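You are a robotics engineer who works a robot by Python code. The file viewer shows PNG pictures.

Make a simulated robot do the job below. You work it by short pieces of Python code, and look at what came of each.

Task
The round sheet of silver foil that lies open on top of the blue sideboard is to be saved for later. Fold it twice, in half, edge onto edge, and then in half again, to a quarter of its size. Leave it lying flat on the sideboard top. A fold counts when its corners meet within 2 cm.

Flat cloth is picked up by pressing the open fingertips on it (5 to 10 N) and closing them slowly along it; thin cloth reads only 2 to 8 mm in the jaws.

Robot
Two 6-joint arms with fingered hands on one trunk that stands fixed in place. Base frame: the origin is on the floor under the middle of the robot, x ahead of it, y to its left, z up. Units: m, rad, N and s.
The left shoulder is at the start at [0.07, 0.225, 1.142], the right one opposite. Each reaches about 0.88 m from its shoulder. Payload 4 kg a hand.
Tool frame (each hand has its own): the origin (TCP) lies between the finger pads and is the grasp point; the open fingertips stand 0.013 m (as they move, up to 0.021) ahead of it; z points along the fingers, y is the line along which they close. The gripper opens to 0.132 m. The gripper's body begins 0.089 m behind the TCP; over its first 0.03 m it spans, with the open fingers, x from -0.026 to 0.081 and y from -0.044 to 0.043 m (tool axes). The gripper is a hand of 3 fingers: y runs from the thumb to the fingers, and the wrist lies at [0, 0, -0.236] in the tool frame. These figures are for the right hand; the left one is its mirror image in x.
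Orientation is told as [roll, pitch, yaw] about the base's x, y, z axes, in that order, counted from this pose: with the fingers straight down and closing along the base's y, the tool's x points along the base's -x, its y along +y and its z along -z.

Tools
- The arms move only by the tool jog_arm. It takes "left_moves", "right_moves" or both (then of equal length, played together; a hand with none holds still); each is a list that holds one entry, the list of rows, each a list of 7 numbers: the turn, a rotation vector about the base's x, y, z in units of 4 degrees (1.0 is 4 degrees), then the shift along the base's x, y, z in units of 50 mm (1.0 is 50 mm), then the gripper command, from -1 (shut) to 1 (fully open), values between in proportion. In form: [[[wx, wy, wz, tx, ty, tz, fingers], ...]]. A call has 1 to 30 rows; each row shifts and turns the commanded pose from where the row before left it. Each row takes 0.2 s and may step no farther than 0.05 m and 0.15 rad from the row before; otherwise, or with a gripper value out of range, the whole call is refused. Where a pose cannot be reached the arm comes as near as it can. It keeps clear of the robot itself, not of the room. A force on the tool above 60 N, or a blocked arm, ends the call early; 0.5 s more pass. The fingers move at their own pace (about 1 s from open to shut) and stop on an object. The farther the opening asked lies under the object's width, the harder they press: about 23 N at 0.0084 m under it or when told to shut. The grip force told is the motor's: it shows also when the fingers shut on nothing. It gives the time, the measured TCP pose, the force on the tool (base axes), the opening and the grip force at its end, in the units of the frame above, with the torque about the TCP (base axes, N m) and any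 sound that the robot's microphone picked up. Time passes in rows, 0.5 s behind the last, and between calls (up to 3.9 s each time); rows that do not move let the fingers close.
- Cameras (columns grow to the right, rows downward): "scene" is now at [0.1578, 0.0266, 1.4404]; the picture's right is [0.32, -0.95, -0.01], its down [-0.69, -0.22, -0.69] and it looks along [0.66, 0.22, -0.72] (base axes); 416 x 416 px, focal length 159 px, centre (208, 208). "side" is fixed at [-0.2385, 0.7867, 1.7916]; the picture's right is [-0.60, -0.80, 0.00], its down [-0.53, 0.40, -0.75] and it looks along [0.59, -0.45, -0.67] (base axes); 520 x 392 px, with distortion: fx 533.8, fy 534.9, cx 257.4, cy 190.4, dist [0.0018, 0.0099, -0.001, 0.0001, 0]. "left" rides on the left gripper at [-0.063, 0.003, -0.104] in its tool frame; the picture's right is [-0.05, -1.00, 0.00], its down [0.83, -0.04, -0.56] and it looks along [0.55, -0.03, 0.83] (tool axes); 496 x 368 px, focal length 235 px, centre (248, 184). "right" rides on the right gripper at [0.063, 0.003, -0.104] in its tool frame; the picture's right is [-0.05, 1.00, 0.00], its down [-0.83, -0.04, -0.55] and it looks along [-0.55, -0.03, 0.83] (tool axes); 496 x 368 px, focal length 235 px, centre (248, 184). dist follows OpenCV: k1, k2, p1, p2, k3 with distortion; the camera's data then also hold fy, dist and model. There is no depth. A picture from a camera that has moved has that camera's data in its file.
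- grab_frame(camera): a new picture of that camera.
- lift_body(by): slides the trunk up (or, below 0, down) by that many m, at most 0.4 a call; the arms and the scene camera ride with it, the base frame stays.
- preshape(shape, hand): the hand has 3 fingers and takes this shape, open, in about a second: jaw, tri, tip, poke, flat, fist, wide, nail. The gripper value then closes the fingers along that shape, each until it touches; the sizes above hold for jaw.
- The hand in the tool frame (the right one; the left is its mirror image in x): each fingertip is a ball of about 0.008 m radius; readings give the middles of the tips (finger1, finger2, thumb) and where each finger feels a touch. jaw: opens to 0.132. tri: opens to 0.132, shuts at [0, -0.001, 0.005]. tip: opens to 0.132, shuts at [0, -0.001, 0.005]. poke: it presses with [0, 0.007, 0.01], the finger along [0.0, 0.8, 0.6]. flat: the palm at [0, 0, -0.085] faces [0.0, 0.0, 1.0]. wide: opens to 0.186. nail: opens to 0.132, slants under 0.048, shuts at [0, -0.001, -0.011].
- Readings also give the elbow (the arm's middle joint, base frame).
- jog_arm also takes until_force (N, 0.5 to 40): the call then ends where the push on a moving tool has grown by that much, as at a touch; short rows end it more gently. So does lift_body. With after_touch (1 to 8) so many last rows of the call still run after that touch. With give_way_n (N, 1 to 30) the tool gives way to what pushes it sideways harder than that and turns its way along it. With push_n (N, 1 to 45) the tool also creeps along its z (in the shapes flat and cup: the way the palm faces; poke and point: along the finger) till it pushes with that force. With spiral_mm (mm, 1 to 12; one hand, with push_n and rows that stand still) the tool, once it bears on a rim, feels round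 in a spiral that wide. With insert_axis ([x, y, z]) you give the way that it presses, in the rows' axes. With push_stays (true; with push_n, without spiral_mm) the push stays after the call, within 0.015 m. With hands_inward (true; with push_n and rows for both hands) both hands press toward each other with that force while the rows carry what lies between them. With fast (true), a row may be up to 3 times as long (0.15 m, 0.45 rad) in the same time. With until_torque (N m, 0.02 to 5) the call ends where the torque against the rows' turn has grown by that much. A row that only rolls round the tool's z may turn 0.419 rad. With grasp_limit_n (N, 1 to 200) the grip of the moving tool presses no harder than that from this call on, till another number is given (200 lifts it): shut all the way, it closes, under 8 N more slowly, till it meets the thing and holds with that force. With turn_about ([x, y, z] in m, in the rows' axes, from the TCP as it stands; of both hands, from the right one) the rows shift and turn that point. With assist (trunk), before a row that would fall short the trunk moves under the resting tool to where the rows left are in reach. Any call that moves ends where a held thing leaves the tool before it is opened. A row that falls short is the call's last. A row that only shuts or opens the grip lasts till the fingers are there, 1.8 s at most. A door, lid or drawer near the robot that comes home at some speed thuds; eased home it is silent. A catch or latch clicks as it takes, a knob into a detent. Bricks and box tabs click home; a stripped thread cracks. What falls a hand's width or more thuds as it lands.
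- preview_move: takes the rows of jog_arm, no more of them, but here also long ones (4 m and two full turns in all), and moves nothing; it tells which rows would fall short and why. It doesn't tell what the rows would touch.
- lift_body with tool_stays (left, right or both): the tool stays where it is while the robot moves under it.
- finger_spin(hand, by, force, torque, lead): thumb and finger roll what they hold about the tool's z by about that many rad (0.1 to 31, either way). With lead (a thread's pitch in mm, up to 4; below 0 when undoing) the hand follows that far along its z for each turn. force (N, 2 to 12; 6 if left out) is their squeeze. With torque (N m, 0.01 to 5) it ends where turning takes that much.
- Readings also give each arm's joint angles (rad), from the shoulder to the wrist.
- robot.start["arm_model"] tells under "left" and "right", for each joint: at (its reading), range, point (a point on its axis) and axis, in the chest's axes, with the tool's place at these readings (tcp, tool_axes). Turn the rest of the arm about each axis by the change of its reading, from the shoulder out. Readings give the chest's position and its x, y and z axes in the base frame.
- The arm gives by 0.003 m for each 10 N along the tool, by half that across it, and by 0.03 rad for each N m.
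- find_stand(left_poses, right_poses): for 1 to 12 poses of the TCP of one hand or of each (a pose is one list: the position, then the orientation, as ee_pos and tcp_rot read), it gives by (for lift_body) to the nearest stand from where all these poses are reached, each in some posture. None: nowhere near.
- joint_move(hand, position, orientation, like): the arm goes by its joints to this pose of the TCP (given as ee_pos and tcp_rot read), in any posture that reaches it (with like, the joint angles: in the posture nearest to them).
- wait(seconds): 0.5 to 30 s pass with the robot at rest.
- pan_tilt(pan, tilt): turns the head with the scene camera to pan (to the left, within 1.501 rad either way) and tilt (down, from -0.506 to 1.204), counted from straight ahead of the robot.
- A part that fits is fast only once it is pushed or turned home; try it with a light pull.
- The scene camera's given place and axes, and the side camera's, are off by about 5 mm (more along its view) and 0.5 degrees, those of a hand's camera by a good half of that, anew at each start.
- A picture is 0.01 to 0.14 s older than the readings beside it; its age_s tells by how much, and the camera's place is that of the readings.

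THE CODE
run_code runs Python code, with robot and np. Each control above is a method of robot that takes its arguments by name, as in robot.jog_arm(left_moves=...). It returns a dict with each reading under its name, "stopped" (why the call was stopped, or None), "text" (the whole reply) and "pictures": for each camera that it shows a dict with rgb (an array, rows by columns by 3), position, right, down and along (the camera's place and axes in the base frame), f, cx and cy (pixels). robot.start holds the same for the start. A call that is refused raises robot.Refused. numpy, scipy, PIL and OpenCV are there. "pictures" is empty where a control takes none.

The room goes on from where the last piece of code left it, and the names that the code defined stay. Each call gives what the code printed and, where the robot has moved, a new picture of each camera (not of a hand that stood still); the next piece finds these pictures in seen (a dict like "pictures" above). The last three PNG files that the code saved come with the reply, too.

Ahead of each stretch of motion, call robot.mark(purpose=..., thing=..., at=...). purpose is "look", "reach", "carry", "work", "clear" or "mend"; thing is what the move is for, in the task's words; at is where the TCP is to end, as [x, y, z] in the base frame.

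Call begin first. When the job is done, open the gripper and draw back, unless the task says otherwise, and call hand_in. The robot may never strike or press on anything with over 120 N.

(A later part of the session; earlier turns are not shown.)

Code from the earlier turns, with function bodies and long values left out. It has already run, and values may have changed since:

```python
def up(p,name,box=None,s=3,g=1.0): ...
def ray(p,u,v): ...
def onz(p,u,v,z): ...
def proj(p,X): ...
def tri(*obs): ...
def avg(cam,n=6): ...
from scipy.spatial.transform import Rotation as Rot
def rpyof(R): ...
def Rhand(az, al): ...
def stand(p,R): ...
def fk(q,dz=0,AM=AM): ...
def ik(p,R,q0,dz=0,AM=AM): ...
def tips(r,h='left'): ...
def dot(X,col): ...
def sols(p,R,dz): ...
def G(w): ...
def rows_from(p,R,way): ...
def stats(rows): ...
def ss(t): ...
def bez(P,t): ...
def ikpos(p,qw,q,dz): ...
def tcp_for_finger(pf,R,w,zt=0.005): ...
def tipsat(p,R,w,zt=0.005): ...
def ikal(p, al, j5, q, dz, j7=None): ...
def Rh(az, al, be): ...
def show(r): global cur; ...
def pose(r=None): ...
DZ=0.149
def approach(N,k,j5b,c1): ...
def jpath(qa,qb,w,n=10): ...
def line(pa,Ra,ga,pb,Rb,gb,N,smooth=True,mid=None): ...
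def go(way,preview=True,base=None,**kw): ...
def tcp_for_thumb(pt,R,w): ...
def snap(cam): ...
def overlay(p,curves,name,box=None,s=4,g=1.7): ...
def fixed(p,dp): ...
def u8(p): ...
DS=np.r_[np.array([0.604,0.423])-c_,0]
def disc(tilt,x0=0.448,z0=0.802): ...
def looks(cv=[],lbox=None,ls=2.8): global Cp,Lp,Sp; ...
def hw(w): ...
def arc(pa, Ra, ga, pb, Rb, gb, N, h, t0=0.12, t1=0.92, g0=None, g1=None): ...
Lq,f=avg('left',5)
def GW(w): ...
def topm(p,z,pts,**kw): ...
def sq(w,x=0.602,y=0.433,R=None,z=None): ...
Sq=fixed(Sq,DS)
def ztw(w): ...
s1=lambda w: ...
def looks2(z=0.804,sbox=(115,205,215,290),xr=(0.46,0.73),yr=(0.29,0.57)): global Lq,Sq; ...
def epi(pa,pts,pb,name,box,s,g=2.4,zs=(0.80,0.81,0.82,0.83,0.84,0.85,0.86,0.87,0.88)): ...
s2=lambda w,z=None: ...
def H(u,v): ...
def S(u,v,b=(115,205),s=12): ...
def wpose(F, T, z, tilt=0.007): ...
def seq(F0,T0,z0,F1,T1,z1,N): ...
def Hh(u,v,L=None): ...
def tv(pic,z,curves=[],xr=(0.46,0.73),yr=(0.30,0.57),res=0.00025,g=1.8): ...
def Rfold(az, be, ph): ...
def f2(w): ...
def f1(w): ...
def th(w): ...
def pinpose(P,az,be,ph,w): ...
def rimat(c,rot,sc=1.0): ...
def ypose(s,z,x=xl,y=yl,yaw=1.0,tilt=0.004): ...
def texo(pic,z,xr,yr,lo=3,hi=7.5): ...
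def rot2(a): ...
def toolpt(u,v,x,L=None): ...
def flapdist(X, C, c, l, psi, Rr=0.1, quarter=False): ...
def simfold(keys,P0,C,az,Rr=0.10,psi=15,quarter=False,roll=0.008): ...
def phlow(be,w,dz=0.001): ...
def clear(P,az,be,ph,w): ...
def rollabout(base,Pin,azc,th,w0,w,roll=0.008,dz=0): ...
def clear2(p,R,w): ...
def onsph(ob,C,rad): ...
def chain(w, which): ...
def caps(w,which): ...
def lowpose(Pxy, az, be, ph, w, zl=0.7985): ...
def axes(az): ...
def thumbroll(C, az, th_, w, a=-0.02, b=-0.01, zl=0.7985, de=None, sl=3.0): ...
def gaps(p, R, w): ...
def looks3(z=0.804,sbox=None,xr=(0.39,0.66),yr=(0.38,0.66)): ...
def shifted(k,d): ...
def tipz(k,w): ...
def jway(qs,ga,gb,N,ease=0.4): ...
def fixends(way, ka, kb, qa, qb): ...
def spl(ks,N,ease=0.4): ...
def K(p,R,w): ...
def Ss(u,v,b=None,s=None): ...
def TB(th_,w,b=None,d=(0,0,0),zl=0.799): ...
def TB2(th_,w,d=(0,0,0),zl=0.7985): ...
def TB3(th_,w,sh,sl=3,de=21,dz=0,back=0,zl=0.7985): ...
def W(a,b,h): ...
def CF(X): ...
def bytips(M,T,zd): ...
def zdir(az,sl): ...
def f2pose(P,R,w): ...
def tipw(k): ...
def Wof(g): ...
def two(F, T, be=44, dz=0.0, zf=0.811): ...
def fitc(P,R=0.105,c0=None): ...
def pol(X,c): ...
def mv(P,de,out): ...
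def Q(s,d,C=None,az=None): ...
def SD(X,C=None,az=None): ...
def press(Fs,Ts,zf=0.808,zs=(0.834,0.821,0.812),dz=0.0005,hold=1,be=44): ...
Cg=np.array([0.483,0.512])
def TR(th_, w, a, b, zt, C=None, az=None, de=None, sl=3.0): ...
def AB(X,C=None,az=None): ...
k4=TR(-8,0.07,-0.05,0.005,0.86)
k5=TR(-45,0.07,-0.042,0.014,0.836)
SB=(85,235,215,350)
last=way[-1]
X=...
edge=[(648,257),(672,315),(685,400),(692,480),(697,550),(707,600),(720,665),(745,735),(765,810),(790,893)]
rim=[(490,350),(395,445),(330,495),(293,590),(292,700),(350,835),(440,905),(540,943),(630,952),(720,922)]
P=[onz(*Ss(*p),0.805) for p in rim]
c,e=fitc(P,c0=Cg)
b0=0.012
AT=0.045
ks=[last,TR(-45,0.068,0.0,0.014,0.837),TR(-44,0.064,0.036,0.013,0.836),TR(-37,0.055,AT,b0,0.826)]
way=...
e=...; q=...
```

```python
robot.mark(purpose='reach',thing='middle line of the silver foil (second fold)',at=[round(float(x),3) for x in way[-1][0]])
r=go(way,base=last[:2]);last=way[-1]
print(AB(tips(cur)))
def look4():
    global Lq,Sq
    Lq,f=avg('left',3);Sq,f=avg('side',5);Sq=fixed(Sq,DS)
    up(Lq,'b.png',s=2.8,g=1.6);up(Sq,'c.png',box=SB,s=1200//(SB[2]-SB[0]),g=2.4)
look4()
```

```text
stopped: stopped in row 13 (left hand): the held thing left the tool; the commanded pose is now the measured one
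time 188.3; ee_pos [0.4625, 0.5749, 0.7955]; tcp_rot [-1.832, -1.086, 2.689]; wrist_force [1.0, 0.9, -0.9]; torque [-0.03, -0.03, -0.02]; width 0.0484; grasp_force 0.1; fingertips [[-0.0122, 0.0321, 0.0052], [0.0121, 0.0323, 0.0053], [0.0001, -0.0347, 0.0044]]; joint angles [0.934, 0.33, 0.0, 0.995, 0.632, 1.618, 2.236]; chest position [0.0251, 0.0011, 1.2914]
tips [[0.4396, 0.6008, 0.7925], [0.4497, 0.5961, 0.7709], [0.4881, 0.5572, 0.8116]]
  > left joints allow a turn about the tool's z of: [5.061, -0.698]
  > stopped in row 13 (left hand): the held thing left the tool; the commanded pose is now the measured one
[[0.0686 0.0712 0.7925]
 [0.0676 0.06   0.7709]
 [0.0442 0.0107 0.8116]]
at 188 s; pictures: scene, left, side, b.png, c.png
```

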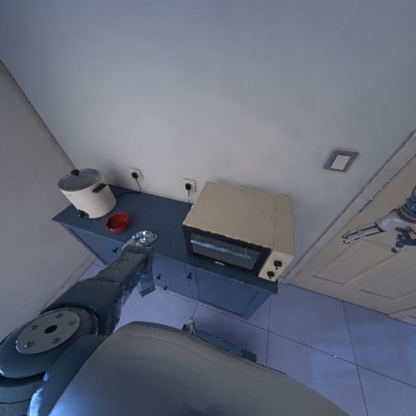

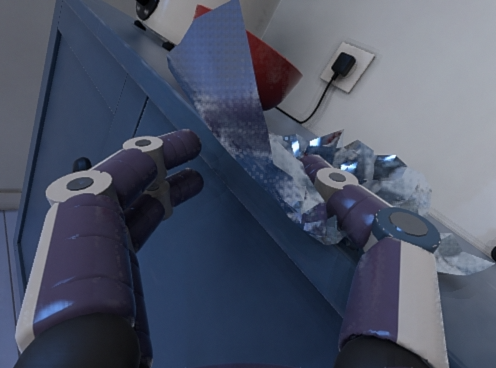

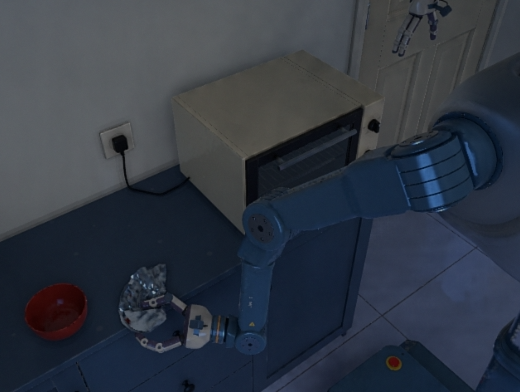

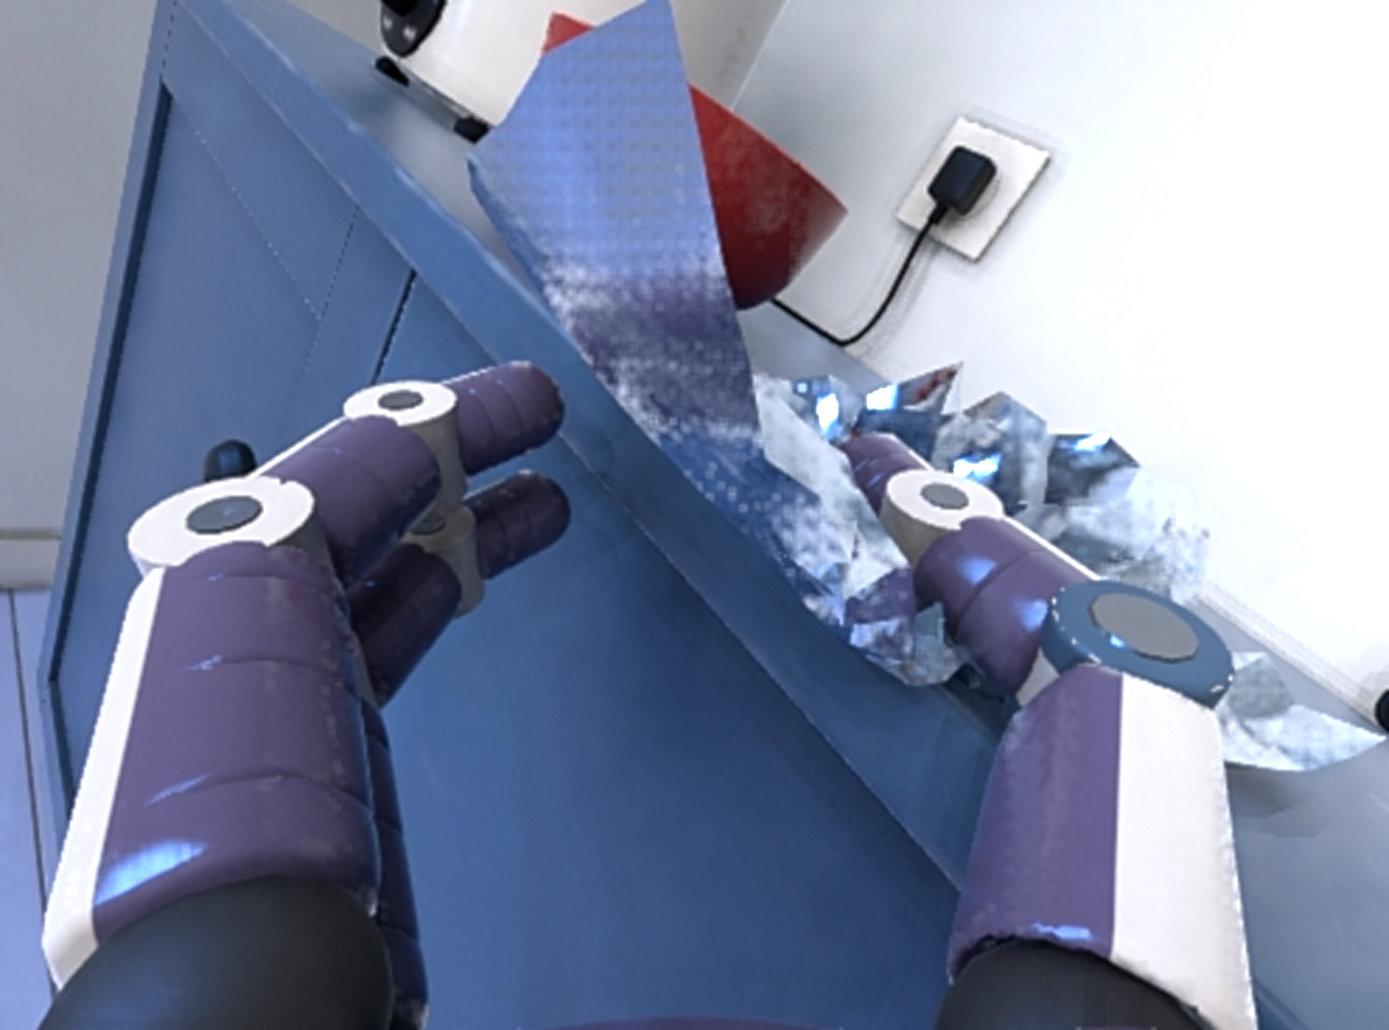

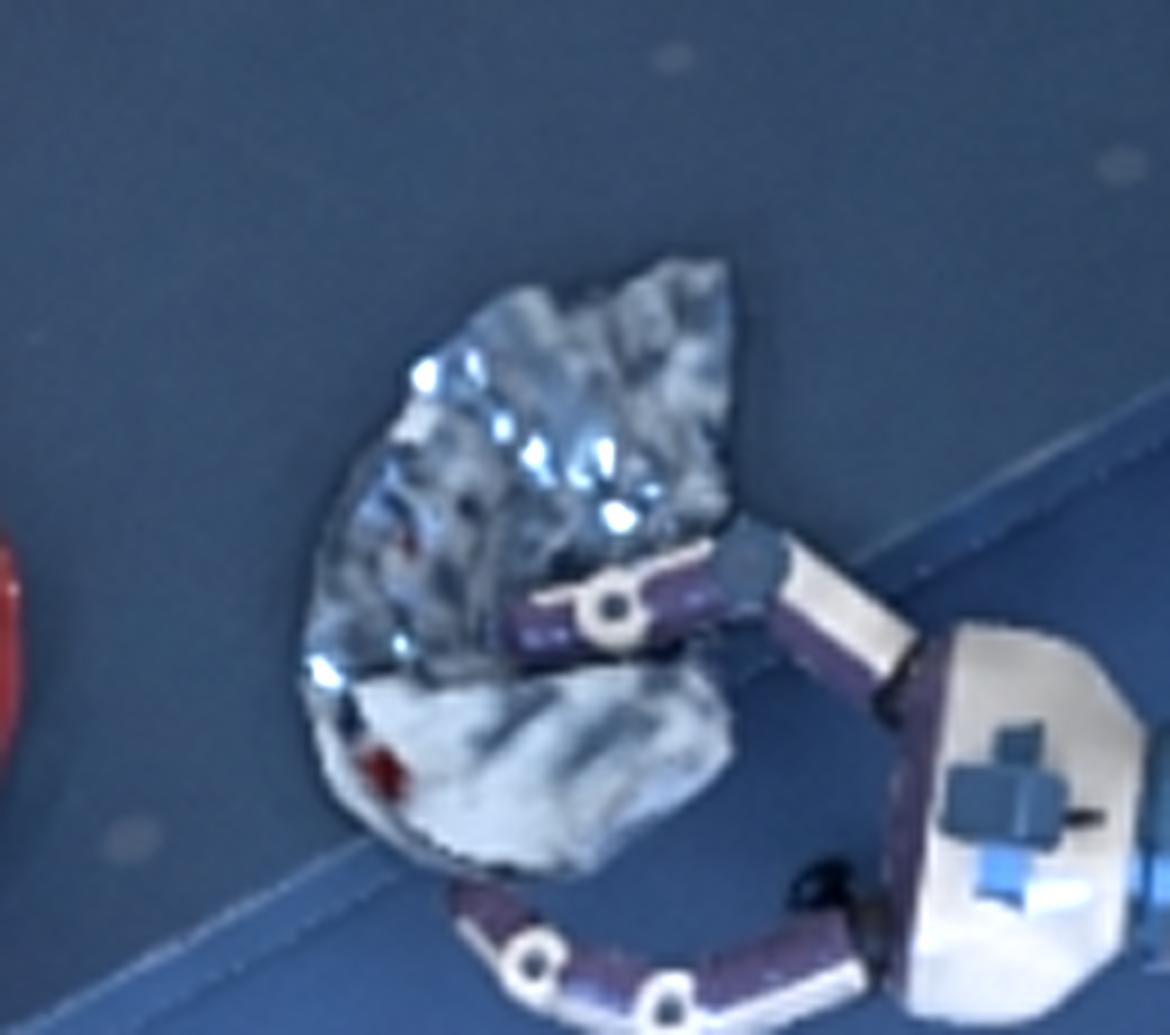

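```python
last=(*pose(),last[2])
for nm,a,b in [('near end',(1386,738),(728,262)),('near2',(1275,655),(668,260)),('228',(1205,505),(535,287)),('hl',(1095,440),(425,375)),('163?',(962,362),(385,775)),('far end',(660,-8),(595,868))]:
    X,e=tri(Hh(*a),Ss(*b));print(nm,X.round(4),np.round(e,4),AB(X))
pts=[(660,-3),(700,130),(750,370),(765,460),(850,520),(845,630),(920,683),(545,58),(470,155),(560,320),(962,362),(1002,392)]
epi(Lq,[Hh(*p)[1:] for p in pts[:6]],Sq,'a.png',SB,9,zs=(0.80,0.81,0.82,0.83,0.84,0.85,0.86,0.87))
P=[(595,868),(730,750),(700,655),(500,878),(400,850),(320,770),(305,660)]
epi(Sq,[Ss(*p)[1:] for p in P],Lq,'d.png',(100,0,496,300),3,g=1.6,zs=(0.80,0.81,0.82,0.83,0.84,0.85,0.86,0.87))
```

```text
near end [0.558  0.4647 0.821 ] [0.0012 0.0012] [[-0.0188 -0.0866  0.821 ]]
near2 [0.5665 0.4816 0.8222] [0.0053 0.0053] [[ 0.     -0.0888  0.8222]]
228 [0.5643 0.5156 0.8403] [0.002 0.002] [[ 0.0312 -0.0751  0.8403]]
hl [0.5589 0.5466 0.8381] [0.0022 0.0022] [[ 0.0584 -0.0595  0.8381]]
163? [0.4831 0.5828 0.8258] [0.0285 0.0285] [[0.0666 0.0242 0.8258]]
far end [0.4088 0.5799 0.8453] [0.0094 0.0094] [[0.0384 0.0929 0.8453]]
at 188 s; pictures: a.png, d.png
```

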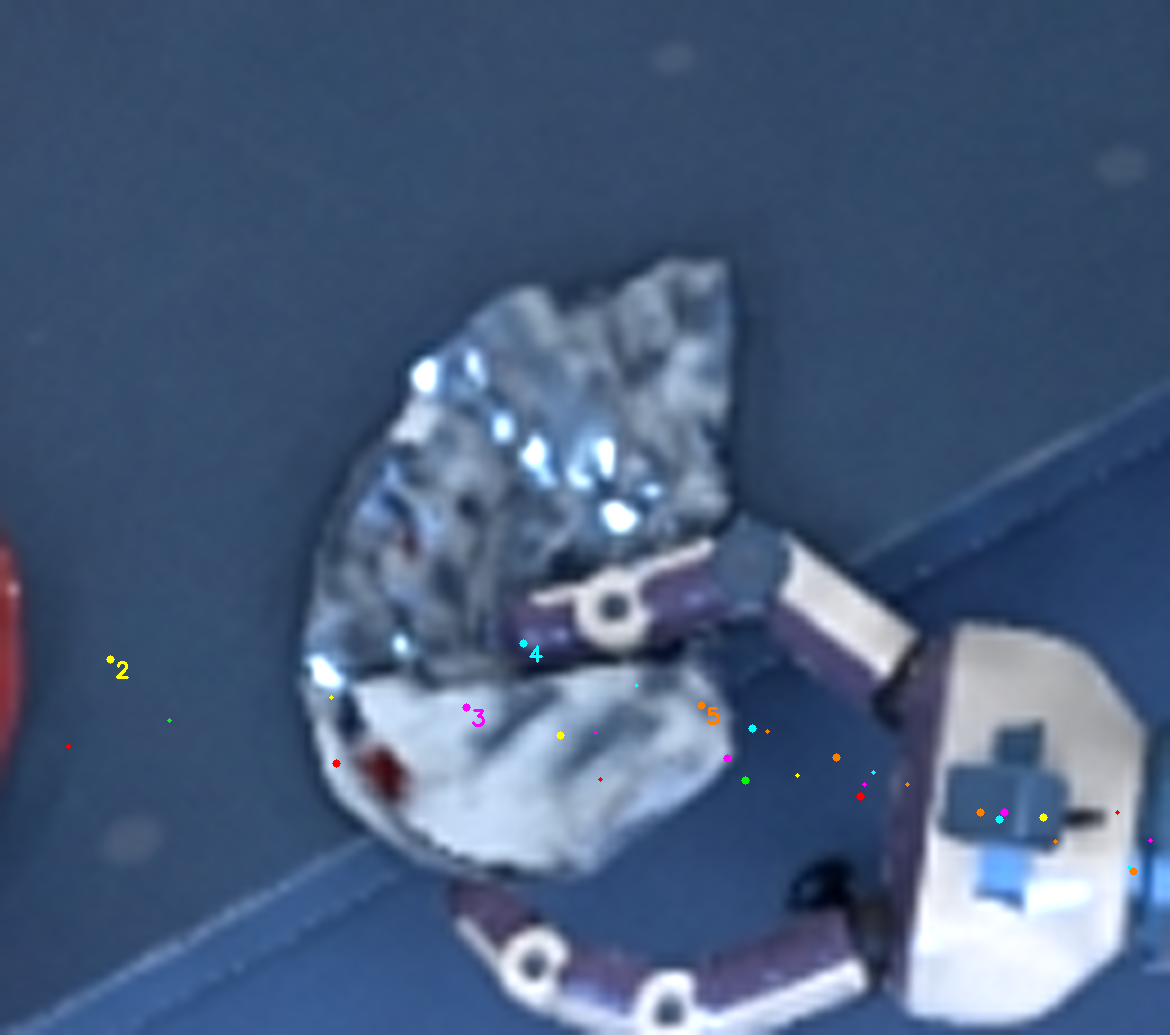

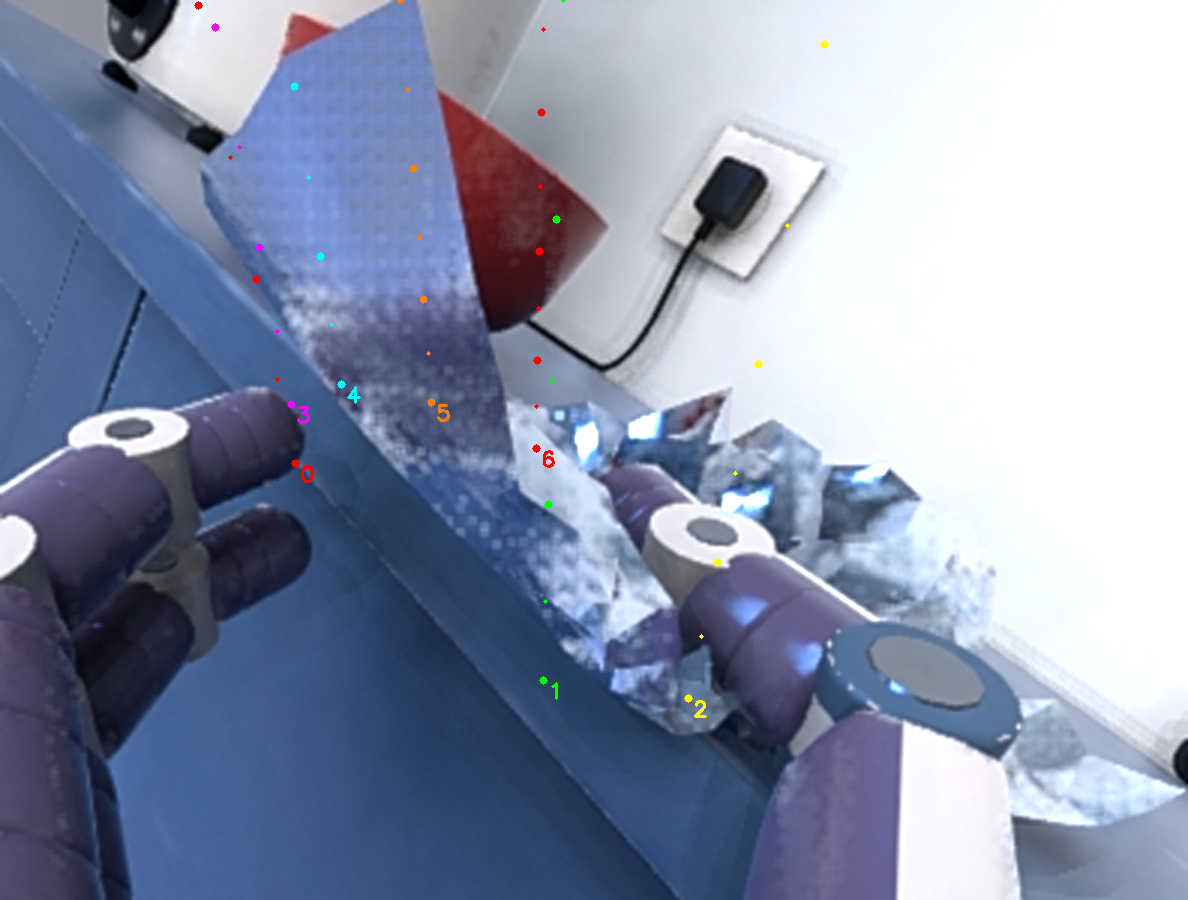

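```python
def plane(p,a,b):
    o,d1=ray(p,*a);_,d2=ray(p,*b);n=np.cross(d1,d2);return o,n/np.linalg.norm(n)
def onplane(obs,pl):
    o,d=ray(*obs);return o+d*((pl[0]-o)@pl[1])/(d@pl[1])
pl=plane(Lq,Hh(755,400)[1:],Hh(668,0)[1:])
for p in [(700,655),(715,680),(728,715),(732,745),(715,770),(690,790),(660,810)]:
    X=onplane(Ss(*p),pl);print(p,AB(X),proj(Lq,X)[0]*2.8)
for p in [(728,262),(733,330),(733,400),(728,450),(728,510)]: print(p,[AB(onz(*Ss(*p),z))[0,:2].tolist() for z in (0.805,0.82)])
for nm,a,b in [('v1',(470,155),(595,866)),('v1b',(470,165),(585,872)),('v2',(545,58),(625,835)),('k',(920,683),(700,655)),('pk',(962,362),(322,668)),('pk2',(1002,392),(385,465)),('hl',(826,410),(400,643))]:
    X,e=tri(Hh(*a),Ss(*b));print(nm,np.round(e,4),AB(X))
Sc,_=avg('scene',6);up(Sc,'d.png',box=(110,205,180,275),s=12,g=1.6)
print(AB(Lq['position']))
r=robot.wait(0.5);show(r)
```

```text
(700, 655) [[ 0.0072 -0.0444  0.7164]] [867.29928219 919.49895956]
(715, 680) [[ 0.005  -0.0159  0.7422]] [857.92136647 876.40023019]
(728, 715) [[0.0041 0.0214 0.7769]] [834.98100932 770.97166015]
(732, 745) [[0.005  0.0512 0.8054]] [798.59098415 603.7315299 ]
(715, 770) [[0.0103 0.0746 0.8298]] [736.86475022 320.05205032]
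(690, 790) [[0.0169 0.0924 0.8495]] [652.98966994 -65.41839891]
(660, 810) [[0.0242 0.1094 0.8687]] [ 517.16638498 -689.63076921]
(728, 262) [[-0.0206, -0.101], [-0.02, -0.0878]]
(733, 330) [[-0.0178, -0.0775], [-0.0173, -0.0647]]
(733, 400) [[-0.0137, -0.0544], [-0.0133, -0.0419]]
(728, 450) [[-0.0097, -0.0386], [-0.0093, -0.0264]]
(728, 510) [[-0.0064, -0.0197], [-0.006, -0.0077]]
v1 [0.0017 0.0017] [[0.0415 0.0939 0.829 ]]
v1b [0.0014 0.0014] [[0.044  0.0935 0.8276]]
v2 [0. 0.] [[0.0333 0.0933 0.8398]]
k [0.0002 0.0002] [[0.0078 0.0142 0.7943]]
pk [0.0215 0.0215] [[ 0.082  -0.0029  0.8286]]
pk2 [0.0022 0.0022] [[ 0.0719 -0.0361  0.8358]]
hl [0.0008 0.0008] [[0.0776 0.0017 0.8124]]
[[-0.0419  0.1061  0.8364]]
Traceback (most recent call last):
  File "code143", line 13, in <module>
    r=robot.wait(0.5);show(r)
TypeError: Robot.__getattr__.<locals>.call() takes 0 positional arguments but 1 was given
at 188 s; pictures: d.png
```

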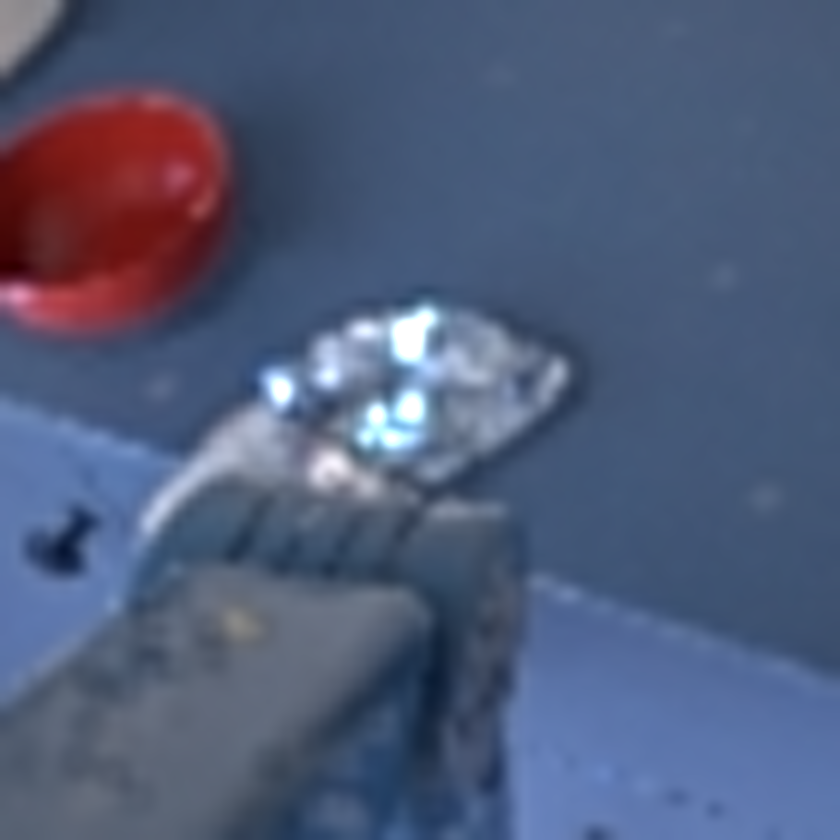

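```python
def T3(t,**kw):
    w=float(np.interp(t,[-27,15],[0.048,0.037]));b=0.011-0.0125*np.radians(t+27)-0.003*min((t+27)/50,1)
    return TR(t,w,AT,b,kw.pop('zt',0.8078),**kw)
way=[T3(-26,zt=0.809)]+[T3(t) for t in (-23,-17,-10,-3,4,11,18,24,28,28)]
q=np.array(cur['left_joint angles'])
for i,k in enumerate(way):
    q,e=ik(k[0],k[1],q,DZ);print(i,AB(tipw(k)).round(3).tolist(),q.round(2),round(e,4),gaps(k[0],k[1],Wof(k[2])))
print(stats(rows_from(*last[:2],way)))
robot.mark(purpose='work',thing='second fold of the silver foil',at=[round(float(x),3) for x in T3(95)[0]])
r=go(way,base=last[:2]);last=way[-1] if not r['stopped'] else (*pose(),way[-1][2])
print(AB(tips(cur)));look4()
```

```text
0 [[0.069, 0.07, 0.792], [0.068, 0.059, 0.771], [0.045, 0.011, 0.809]] [0.94 0.33 0.   1.   0.63 1.62 2.21] 0.0 ([0.022, 0.012, 0.004, 0.023, 0.074, 0.064], 0.187)
1 [[0.069, 0.069, 0.794], [0.068, 0.06, 0.772], [0.045, 0.01, 0.808]] [0.95 0.34 0.   1.03 0.6  1.61 2.17] 0.0 ([0.021, 0.012, 0.003, 0.024, 0.073, 0.065], 0.189)
2 [[0.07, 0.066, 0.801], [0.068, 0.06, 0.778], [0.045, 0.008, 0.808]] [1.   0.36 0.   1.11 0.55 1.62 2.09] 0.0 ([0.018, 0.012, 0.003, 0.026, 0.072, 0.067], 0.192)
3 [[0.07, 0.063, 0.809], [0.069, 0.059, 0.785], [0.045, 0.006, 0.808]] [1.05 0.38 0.   1.19 0.49 1.61 1.98] 0.0 ([0.016, 0.011, 0.002, 0.028, 0.072, 0.068], 0.194)
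4 [[0.07, 0.058, 0.816], [0.069, 0.057, 0.792], [0.045, 0.004, 0.808]] [1.11 0.41 0.   1.27 0.43 1.6  1.87] 0.0 ([0.016, 0.01, 0.002, 0.03, 0.072, 0.069], 0.196)
5 [[0.07, 0.053, 0.822], [0.069, 0.054, 0.798], [0.045, 0.002, 0.808]] [1.16 0.44 0.   1.34 0.37 1.58 1.75] 0.0 ([0.018, 0.007, 0.002, 0.031, 0.072, 0.069], 0.196)
6 [[0.07, 0.047, 0.828], [0.069, 0.051, 0.804], [0.045, 0.0, 0.808]] [1.22 0.46 0.   1.4  0.32 1.55 1.63] 0.0 ([0.021, 0.005, 0.003, 0.032, 0.072, 0.069], 0.194)
7 [[0.07, 0.041, 0.833], [0.069, 0.048, 0.81], [0.045, -0.002, 0.808]] [1.28 0.48 0.   1.46 0.29 1.51 1.5 ] 0.0 ([0.025, 0.006, 0.004, 0.033, 0.072, 0.069], 0.19)
8 [[0.071, 0.036, 0.837], [0.07, 0.046, 0.815], [0.045, -0.003, 0.808]] [1.33 0.5  0.   1.51 0.28 1.47 1.38] 0.0 ([0.029, 0.009, 0.005, 0.033, 0.072, 0.068], 0.185)
9 [[0.071, 0.033, 0.84], [0.07, 0.044, 0.819], [0.045, -0.004, 0.808]] [1.36 0.51 0.   1.53 0.28 1.44 1.31] 0.0 ([0.032, 0.012, 0.006, 0.033, 0.072, 0.068], 0.181)
10 [[0.071, 0.033, 0.84], [0.07, 0.044, 0.819], [0.045, -0.004, 0.808]] [1.36 0.51 0.   1.53 0.28 1.44 1.31] 0.0 ([0.032, 0.012, 0.006, 0.033, 0.072, 0.068], 0.181)
n 11 max turn 0.123 max step 0.0047
stopped: None
time 190.8; ee_pos [0.4831, 0.5679, 0.8214]; tcp_rot [1.001, -1.078, -0.241]; wrist_force [-1.1, 0.3, 1.2]; torque [-0.08, -0.03, 0.01]; width 0.0381; grasp_force 0.0; fingertips [[-0.0112, 0.0262, 0.0044], [0.012, 0.027, 0.0046], [0.0007, -0.0279, 0.0039]]; joint angles [1.363, 0.508, 0.0, 1.536, 0.278, 1.44, 1.304]; chest position [0.0246, 0.0005, 1.2915]
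tips [[0.4757, 0.5881, 0.8406], [0.4647, 0.5914, 0.8204], [0.5019, 0.5512, 0.8087]]
  > left joints allow a turn about the tool's z of: [4.189, -1.745]
[[ 0.069   0.0329  0.8406]
 [ 0.0684  0.0444  0.8204]
 [ 0.0433 -0.0043  0.8087]]
at 191 s; pictures: scene, left, side, b.png, c.png
```

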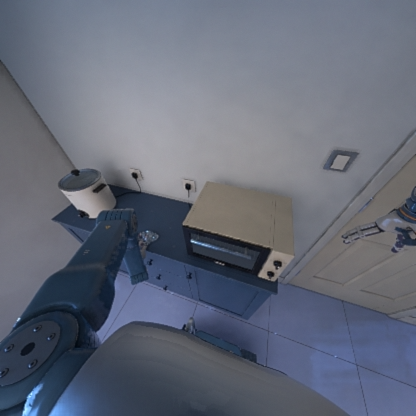

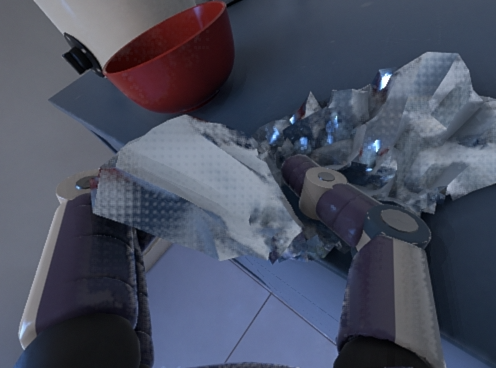

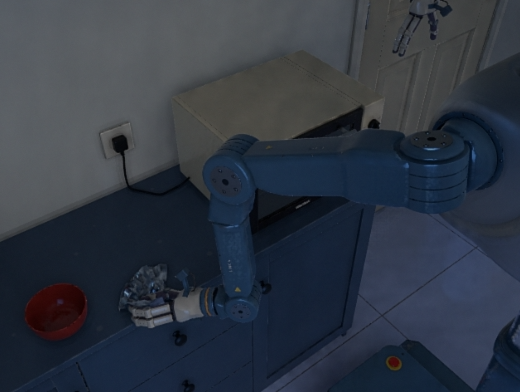

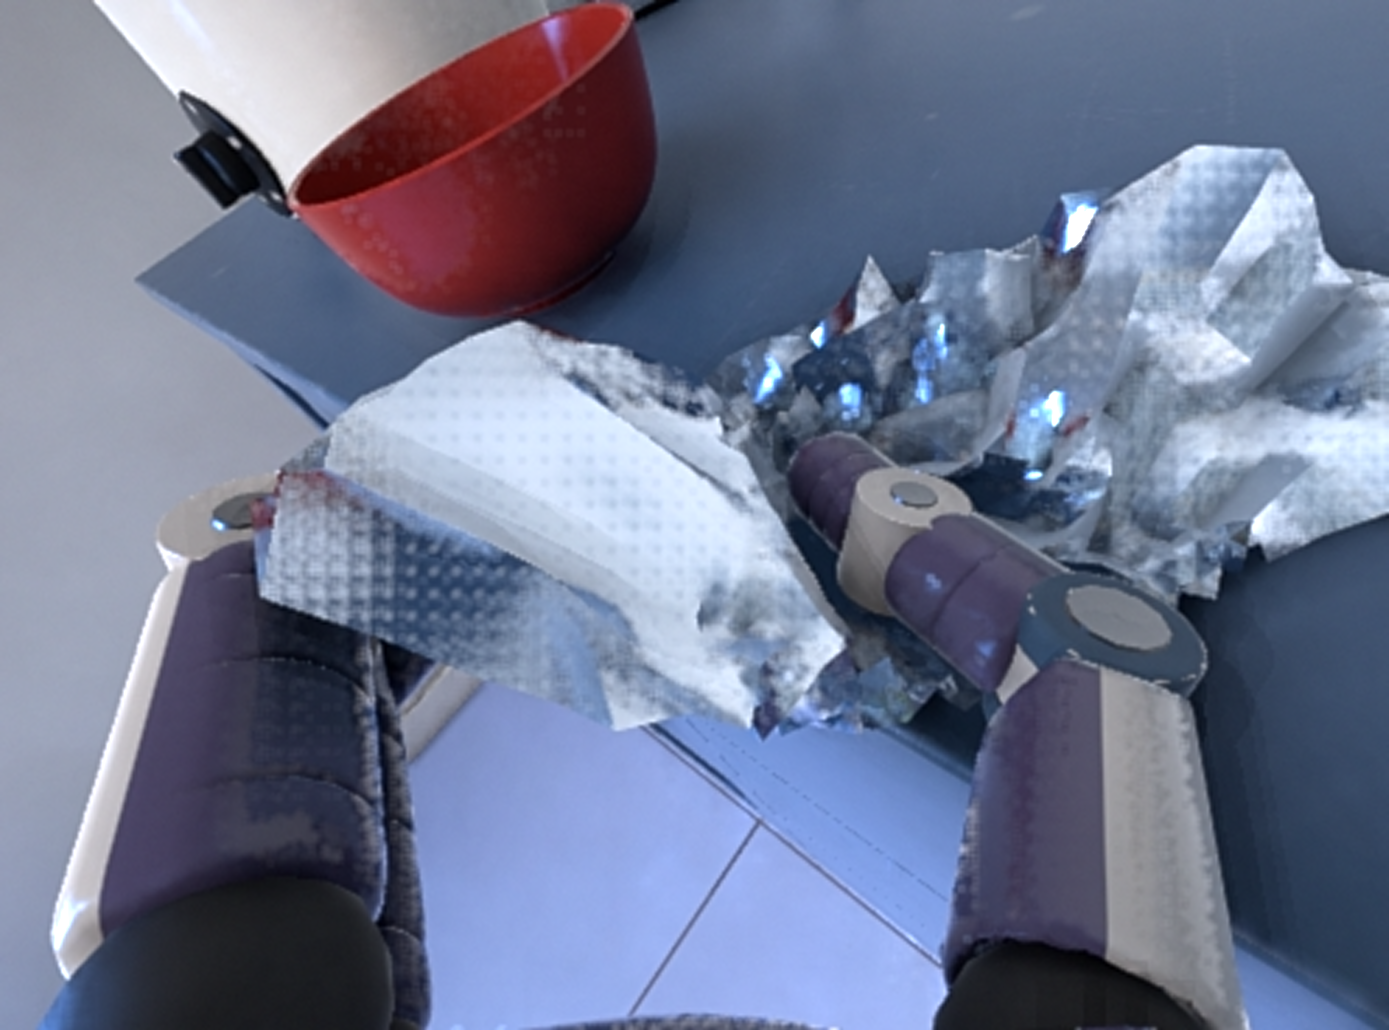

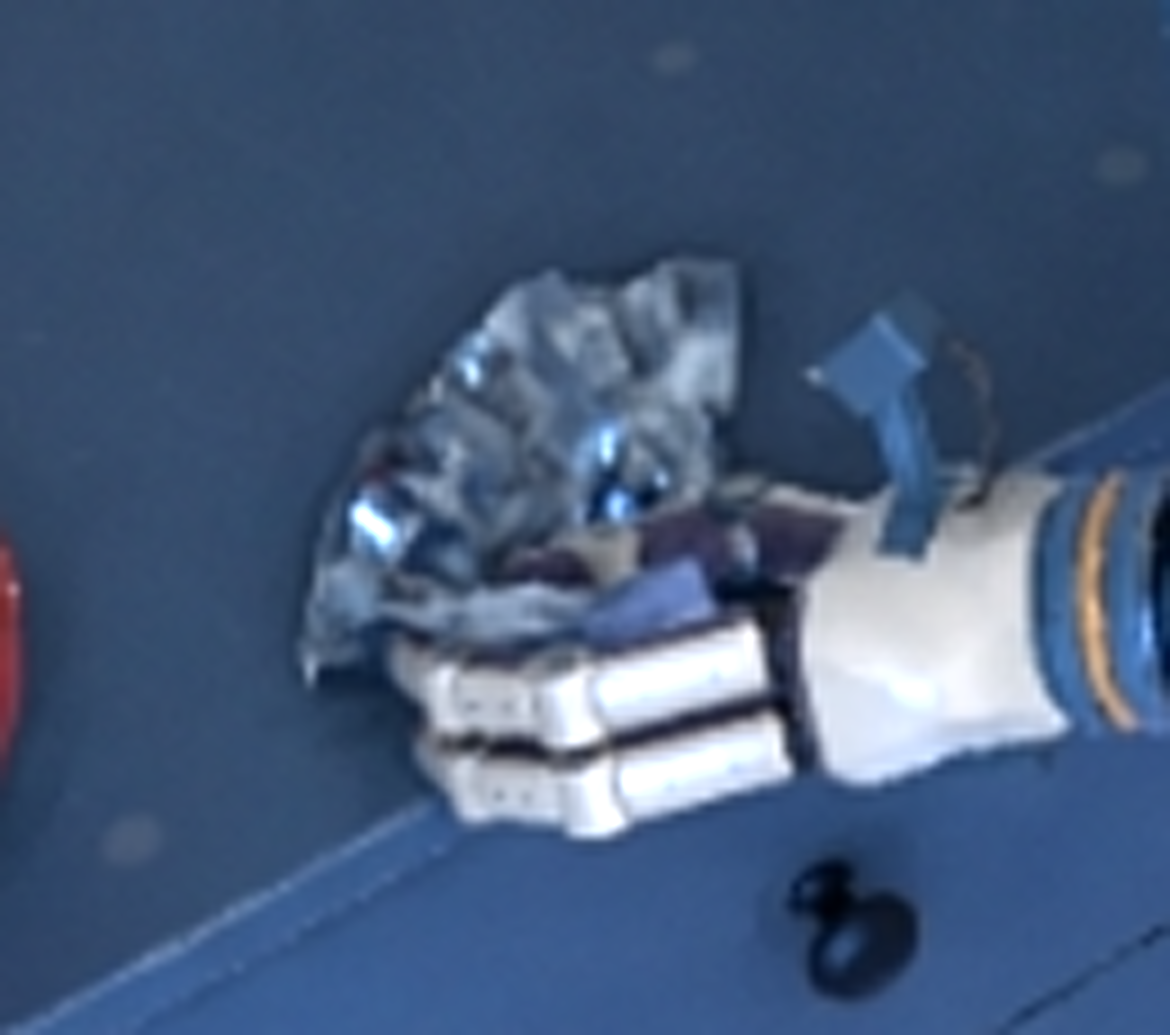

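```python
for nm,a,b in [('far end',(260,595),(697,560)),('kink',(612,728),(718,612)),('rimA',(280,475),(640,575)),('rimB',(330,430),(590,612)),('rimC',(520,322),(460,590)),('228',(1283,150),(553,272)),('u',(1200,146),(497,302)),('hl',(1078,220),(470,360)),('pk',(870,257),(375,432)),('edge',(1268,560),(735,410)),('edge2',(1215,598),(712,470))]:
    X,e=tri(Hh(*a),Ss(*b));print(nm,np.round(e,4),AB(X))
for p in [(737,262),(738,330),(735,410),(712,470),(310,685),(303,650),(318,560)]: print(p,[AB(onz(*Ss(*p),z))[0,:2].tolist() for z in (0.805,0.82)])
for p in [(765,738),(862,730),(910,720),(960,695)]: print(p,[AB(onz(*Hh(*p),z))[0,:2].tolist() for z in (0.805,0.815,0.825)])
k=last;F=caps(0.037,'t');print(AB(k[0]+F[[0,9,19],:3]@k[1].T))
pts=[(260,595),(612,728),(765,738),(520,322),(330,430),(720,420)]
epi(Lq,[Hh(*p)[1:] for p in pts],Sq,'a.png',SB,9,zs=(0.81,0.82,0.83,0.84,0.85,0.86,0.87,0.88,0.89))
```

```text
far end [0.0008 0.0008] [[0.0043 0.0544 0.8817]]
kink [0.0005 0.0005] [[0.0018 0.0454 0.8496]]
rimA [0.0002 0.0002] [[0.0181 0.0535 0.881 ]]
rimB [0.0016 0.0016] [[0.0316 0.0536 0.8747]]
rimC [0.0003 0.0003] [[0.0595 0.0298 0.862 ]]
228 [0.0011 0.0011] [[ 0.025  -0.0828  0.8357]]
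u [0.001 0.001] [[ 0.0392 -0.0822  0.8326]]
hl [0.0008 0.0008] [[ 0.0493 -0.0692  0.8255]]
pk [0.0051 0.0051] [[ 0.0749 -0.044   0.8294]]
edge [0.004 0.004] [[-0.0141 -0.0279  0.8268]]
edge2 [0.0028 0.0028] [[-0.0061 -0.0374  0.7962]]
(737, 262) [[-0.0229, -0.1003], [-0.0223, -0.0871]]
(738, 330) [[-0.0191, -0.0771], [-0.0185, -0.0643]]
(735, 410) [[-0.0137, -0.051], [-0.0132, -0.0386]]
(712, 470) [[-0.0046, -0.0335], [-0.0043, -0.0213]]
(310, 685) [[0.1011, 0.0028], [0.0999, 0.0144]]
(303, 650) [[0.1016, -0.0082], [0.1004, 0.0036]]
(318, 560) [[0.095, -0.0347], [0.0938, -0.0226]]
(765, 738) [[0.0129, 0.0349], [0.008, 0.0347], [0.0032, 0.0345]]
(862, 730) [[0.0047, 0.0221], [0.0007, 0.0232], [-0.0033, 0.0242]]
(910, 720) [[0.0017, 0.0156], [-0.0021, 0.0173], [-0.0058, 0.019]]
(960, 695) [[0.0002, 0.0074], [-0.0034, 0.0099], [-0.0069, 0.0125]]
[[ 0.0462 -0.003   0.8083]
 [ 0.0237 -0.0075  0.8071]
 [-0.0088 -0.003   0.8111]]
at 191 s; pictures: a.png
```

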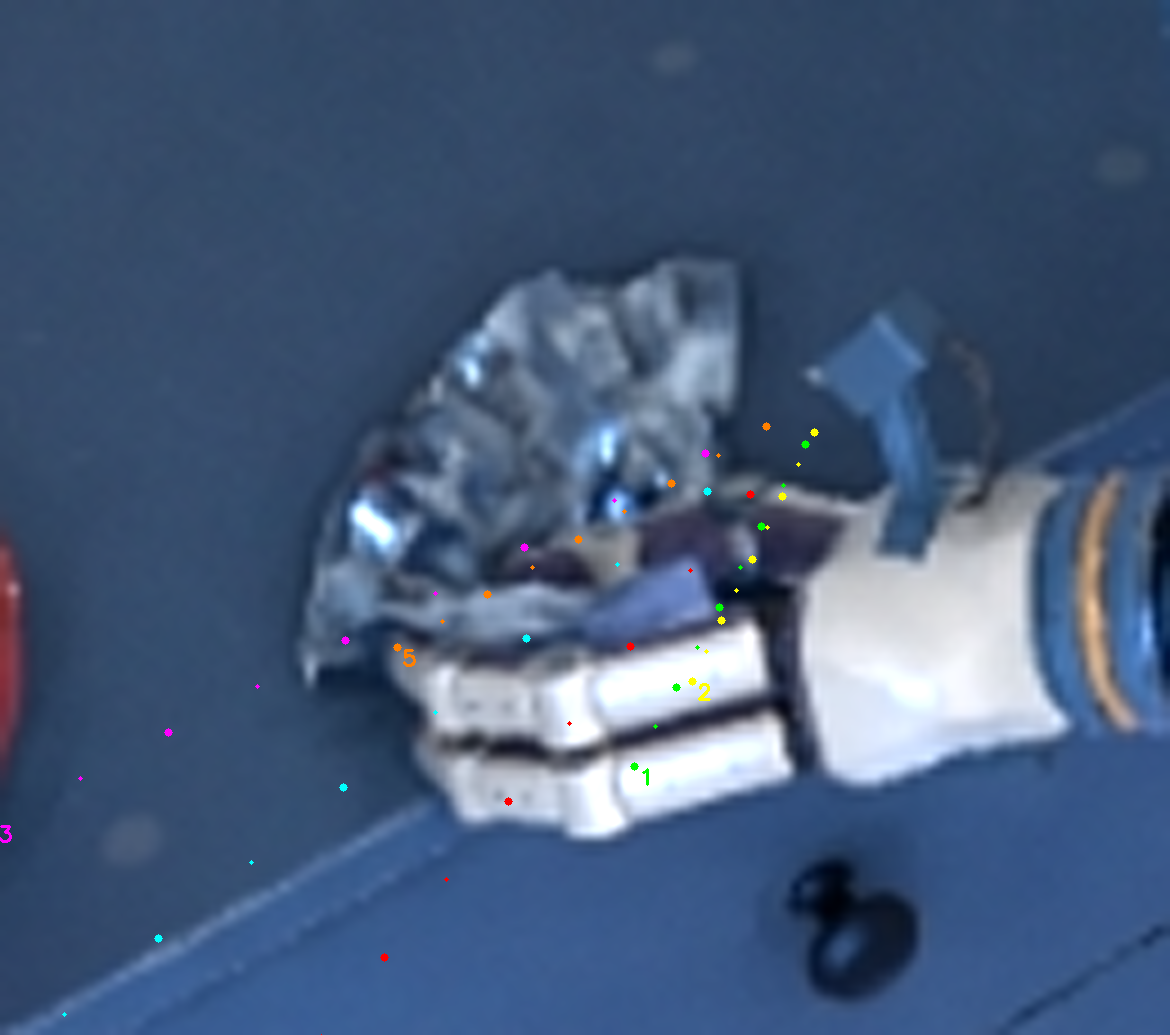

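```python
W2=0.037
def rollon(k0,D,azh,piv_i=16,zlow=None):
    F=caps(W2,'t');X0=k0[0]+F[:,:3]@k0[1].T;P=X0[piv_i];c,l=axes(azh)
    z0=(X0[:20,2]-F[:20,3])[AB(X0[:20])[:,0]>0].min() if zlow is None else zlow
    Q_=Rot.from_rotvec(c*np.radians(D)).as_matrix();p=P+Q_@(k0[0]-P)-l*0.0115*np.radians(D);R=Q_@k0[1]
    X=p+F[:,:3]@R.T;p[2]+=z0-(X[:20,2]-F[:20,3])[AB(X0[:20])[:,0]>0].min()
    return p,R,k0[2]
kr=last
q=np.array(cur['left_joint angles']);F=caps(W2,'t')
for D in (0,12,24,36,48,60,72,80):
    k=rollon(kr,D,60);q,e=ik(k[0],k[1],q,DZ)
    print(D,AB(tipw(k)).round(3).tolist(),AB(k[0]+F[[9,19],:3]@k[1].T).round(3).tolist(),q.round(2),gaps(k[0],k[1],W2))
```

```text
0 [[0.071, 0.033, 0.84], [0.07, 0.044, 0.819], [0.045, -0.004, 0.808]] [[0.024, -0.008, 0.807], [-0.009, -0.003, 0.811]] [1.36 0.51 0.   1.53 0.28 1.44 1.31] ([0.032, 0.012, 0.006, 0.033, 0.072, 0.068], 0.181)
12 [[0.069, 0.023, 0.849], [0.069, 0.039, 0.831], [0.045, -0.006, 0.809]] [[0.023, -0.009, 0.807], [-0.009, -0.006, 0.811]] [1.42 0.5  0.   1.57 0.35 1.39 1.06] ([0.041, 0.023, 0.007, 0.032, 0.071, 0.065], 0.163)
24 [[0.067, 0.012, 0.856], [0.067, 0.031, 0.842], [0.044, -0.009, 0.811]] [[0.023, -0.011, 0.807], [-0.01, -0.008, 0.81]] [1.47 0.47 0.   1.59 0.44 1.34 0.82] ([0.049, 0.034, 0.007, 0.032, 0.066, 0.062], 0.141)
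36 [[0.065, -0.001, 0.862], [0.066, 0.021, 0.851], [0.044, -0.012, 0.812]] [[0.023, -0.013, 0.807], [-0.01, -0.011, 0.81]] [1.5  0.43 0.   1.58 0.56 1.29 0.58] ([0.054, 0.044, 0.007, 0.032, 0.059, 0.058], 0.116)
48 [[0.063, -0.014, 0.865], [0.064, 0.009, 0.859], [0.043, -0.015, 0.813]] [[0.022, -0.015, 0.807], [-0.011, -0.013, 0.809]] [1.51 0.38 0.   1.54 0.69 1.25 0.33] ([0.057, 0.051, 0.007, 0.032, 0.05, 0.053], 0.09)
60 [[0.06, -0.028, 0.865], [0.061, -0.005, 0.864], [0.042, -0.018, 0.814]] [[0.022, -0.017, 0.807], [-0.011, -0.016, 0.808]] [1.5  0.32 0.   1.48 0.83 1.23 0.07] ([0.058, 0.057, 0.006, 0.029, 0.039, 0.047], 0.065)
72 [[0.058, -0.043, 0.864], [0.059, -0.019, 0.867], [0.042, -0.022, 0.815]] [[0.022, -0.02, 0.808], [-0.011, -0.018, 0.808]] [ 1.48  0.27  0.    1.4   0.97  1.22 -0.2 ] ([0.056, 0.06, 0.005, 0.022, 0.021, 0.041], 0.04)
80 [[0.056, -0.052, 0.861], [0.057, -0.029, 0.868], [0.041, -0.024, 0.815]] [[0.021, -0.021, 0.808], [-0.012, -0.02, 0.808]] [ 1.45  0.24  0.    1.33  1.05  1.23 -0.38] ([0.054, 0.061, 0.005, 0.016, 0.008, 0.036], 0.025)
at 191 s; pictures: none, as the robot has not moved
```

```python
way=[rollon(kr,D,60) for D in (4,11,19,27,35,43,50,56,61,64)]
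print(stats(rows_from(*last[:2],way)))
r=go(way,base=last[:2]);last=way[-1] if not r['stopped'] else (*pose(),way[-1][2])
print(AB(tips(cur)));SB=(85,225,215,340);look4()
```

```text
n 10 max turn 0.140 max step 0.0061
stopped: None
time 193.3; ee_pos [0.5184, 0.5485, 0.8462]; tcp_rot [1.245, 0.025, -0.399]; wrist_force [0.8, 2.1, 9.4]; torque [-0.37, 0.2, 0.01]; width 0.0371; grasp_force 0.0; fingertips [[-0.0112, 0.0262, 0.0044], [0.012, 0.027, 0.0046], [-0.0001, -0.0265, 0.0036]]; joint angles [1.517, 0.309, 0.0, 1.473, 0.874, 1.21, -0.033]; chest position [0.024, -0.0008, 1.2912]
tips [[0.5341, 0.5555, 0.8693], [0.513, 0.5649, 0.8706], [0.5159, 0.544, 0.8199]]
  > left_touch: [-, -, [0.0001, -0.0617, -0.0406]]
  > left joints allow a turn about the tool's z of: [2.793, -2.967]
[[ 0.0584 -0.0332  0.8693]
 [ 0.06   -0.0101  0.8706]
 [ 0.0414 -0.02    0.8199]]
at 193 s; pictures: scene, left, side, b.png, c.png
```

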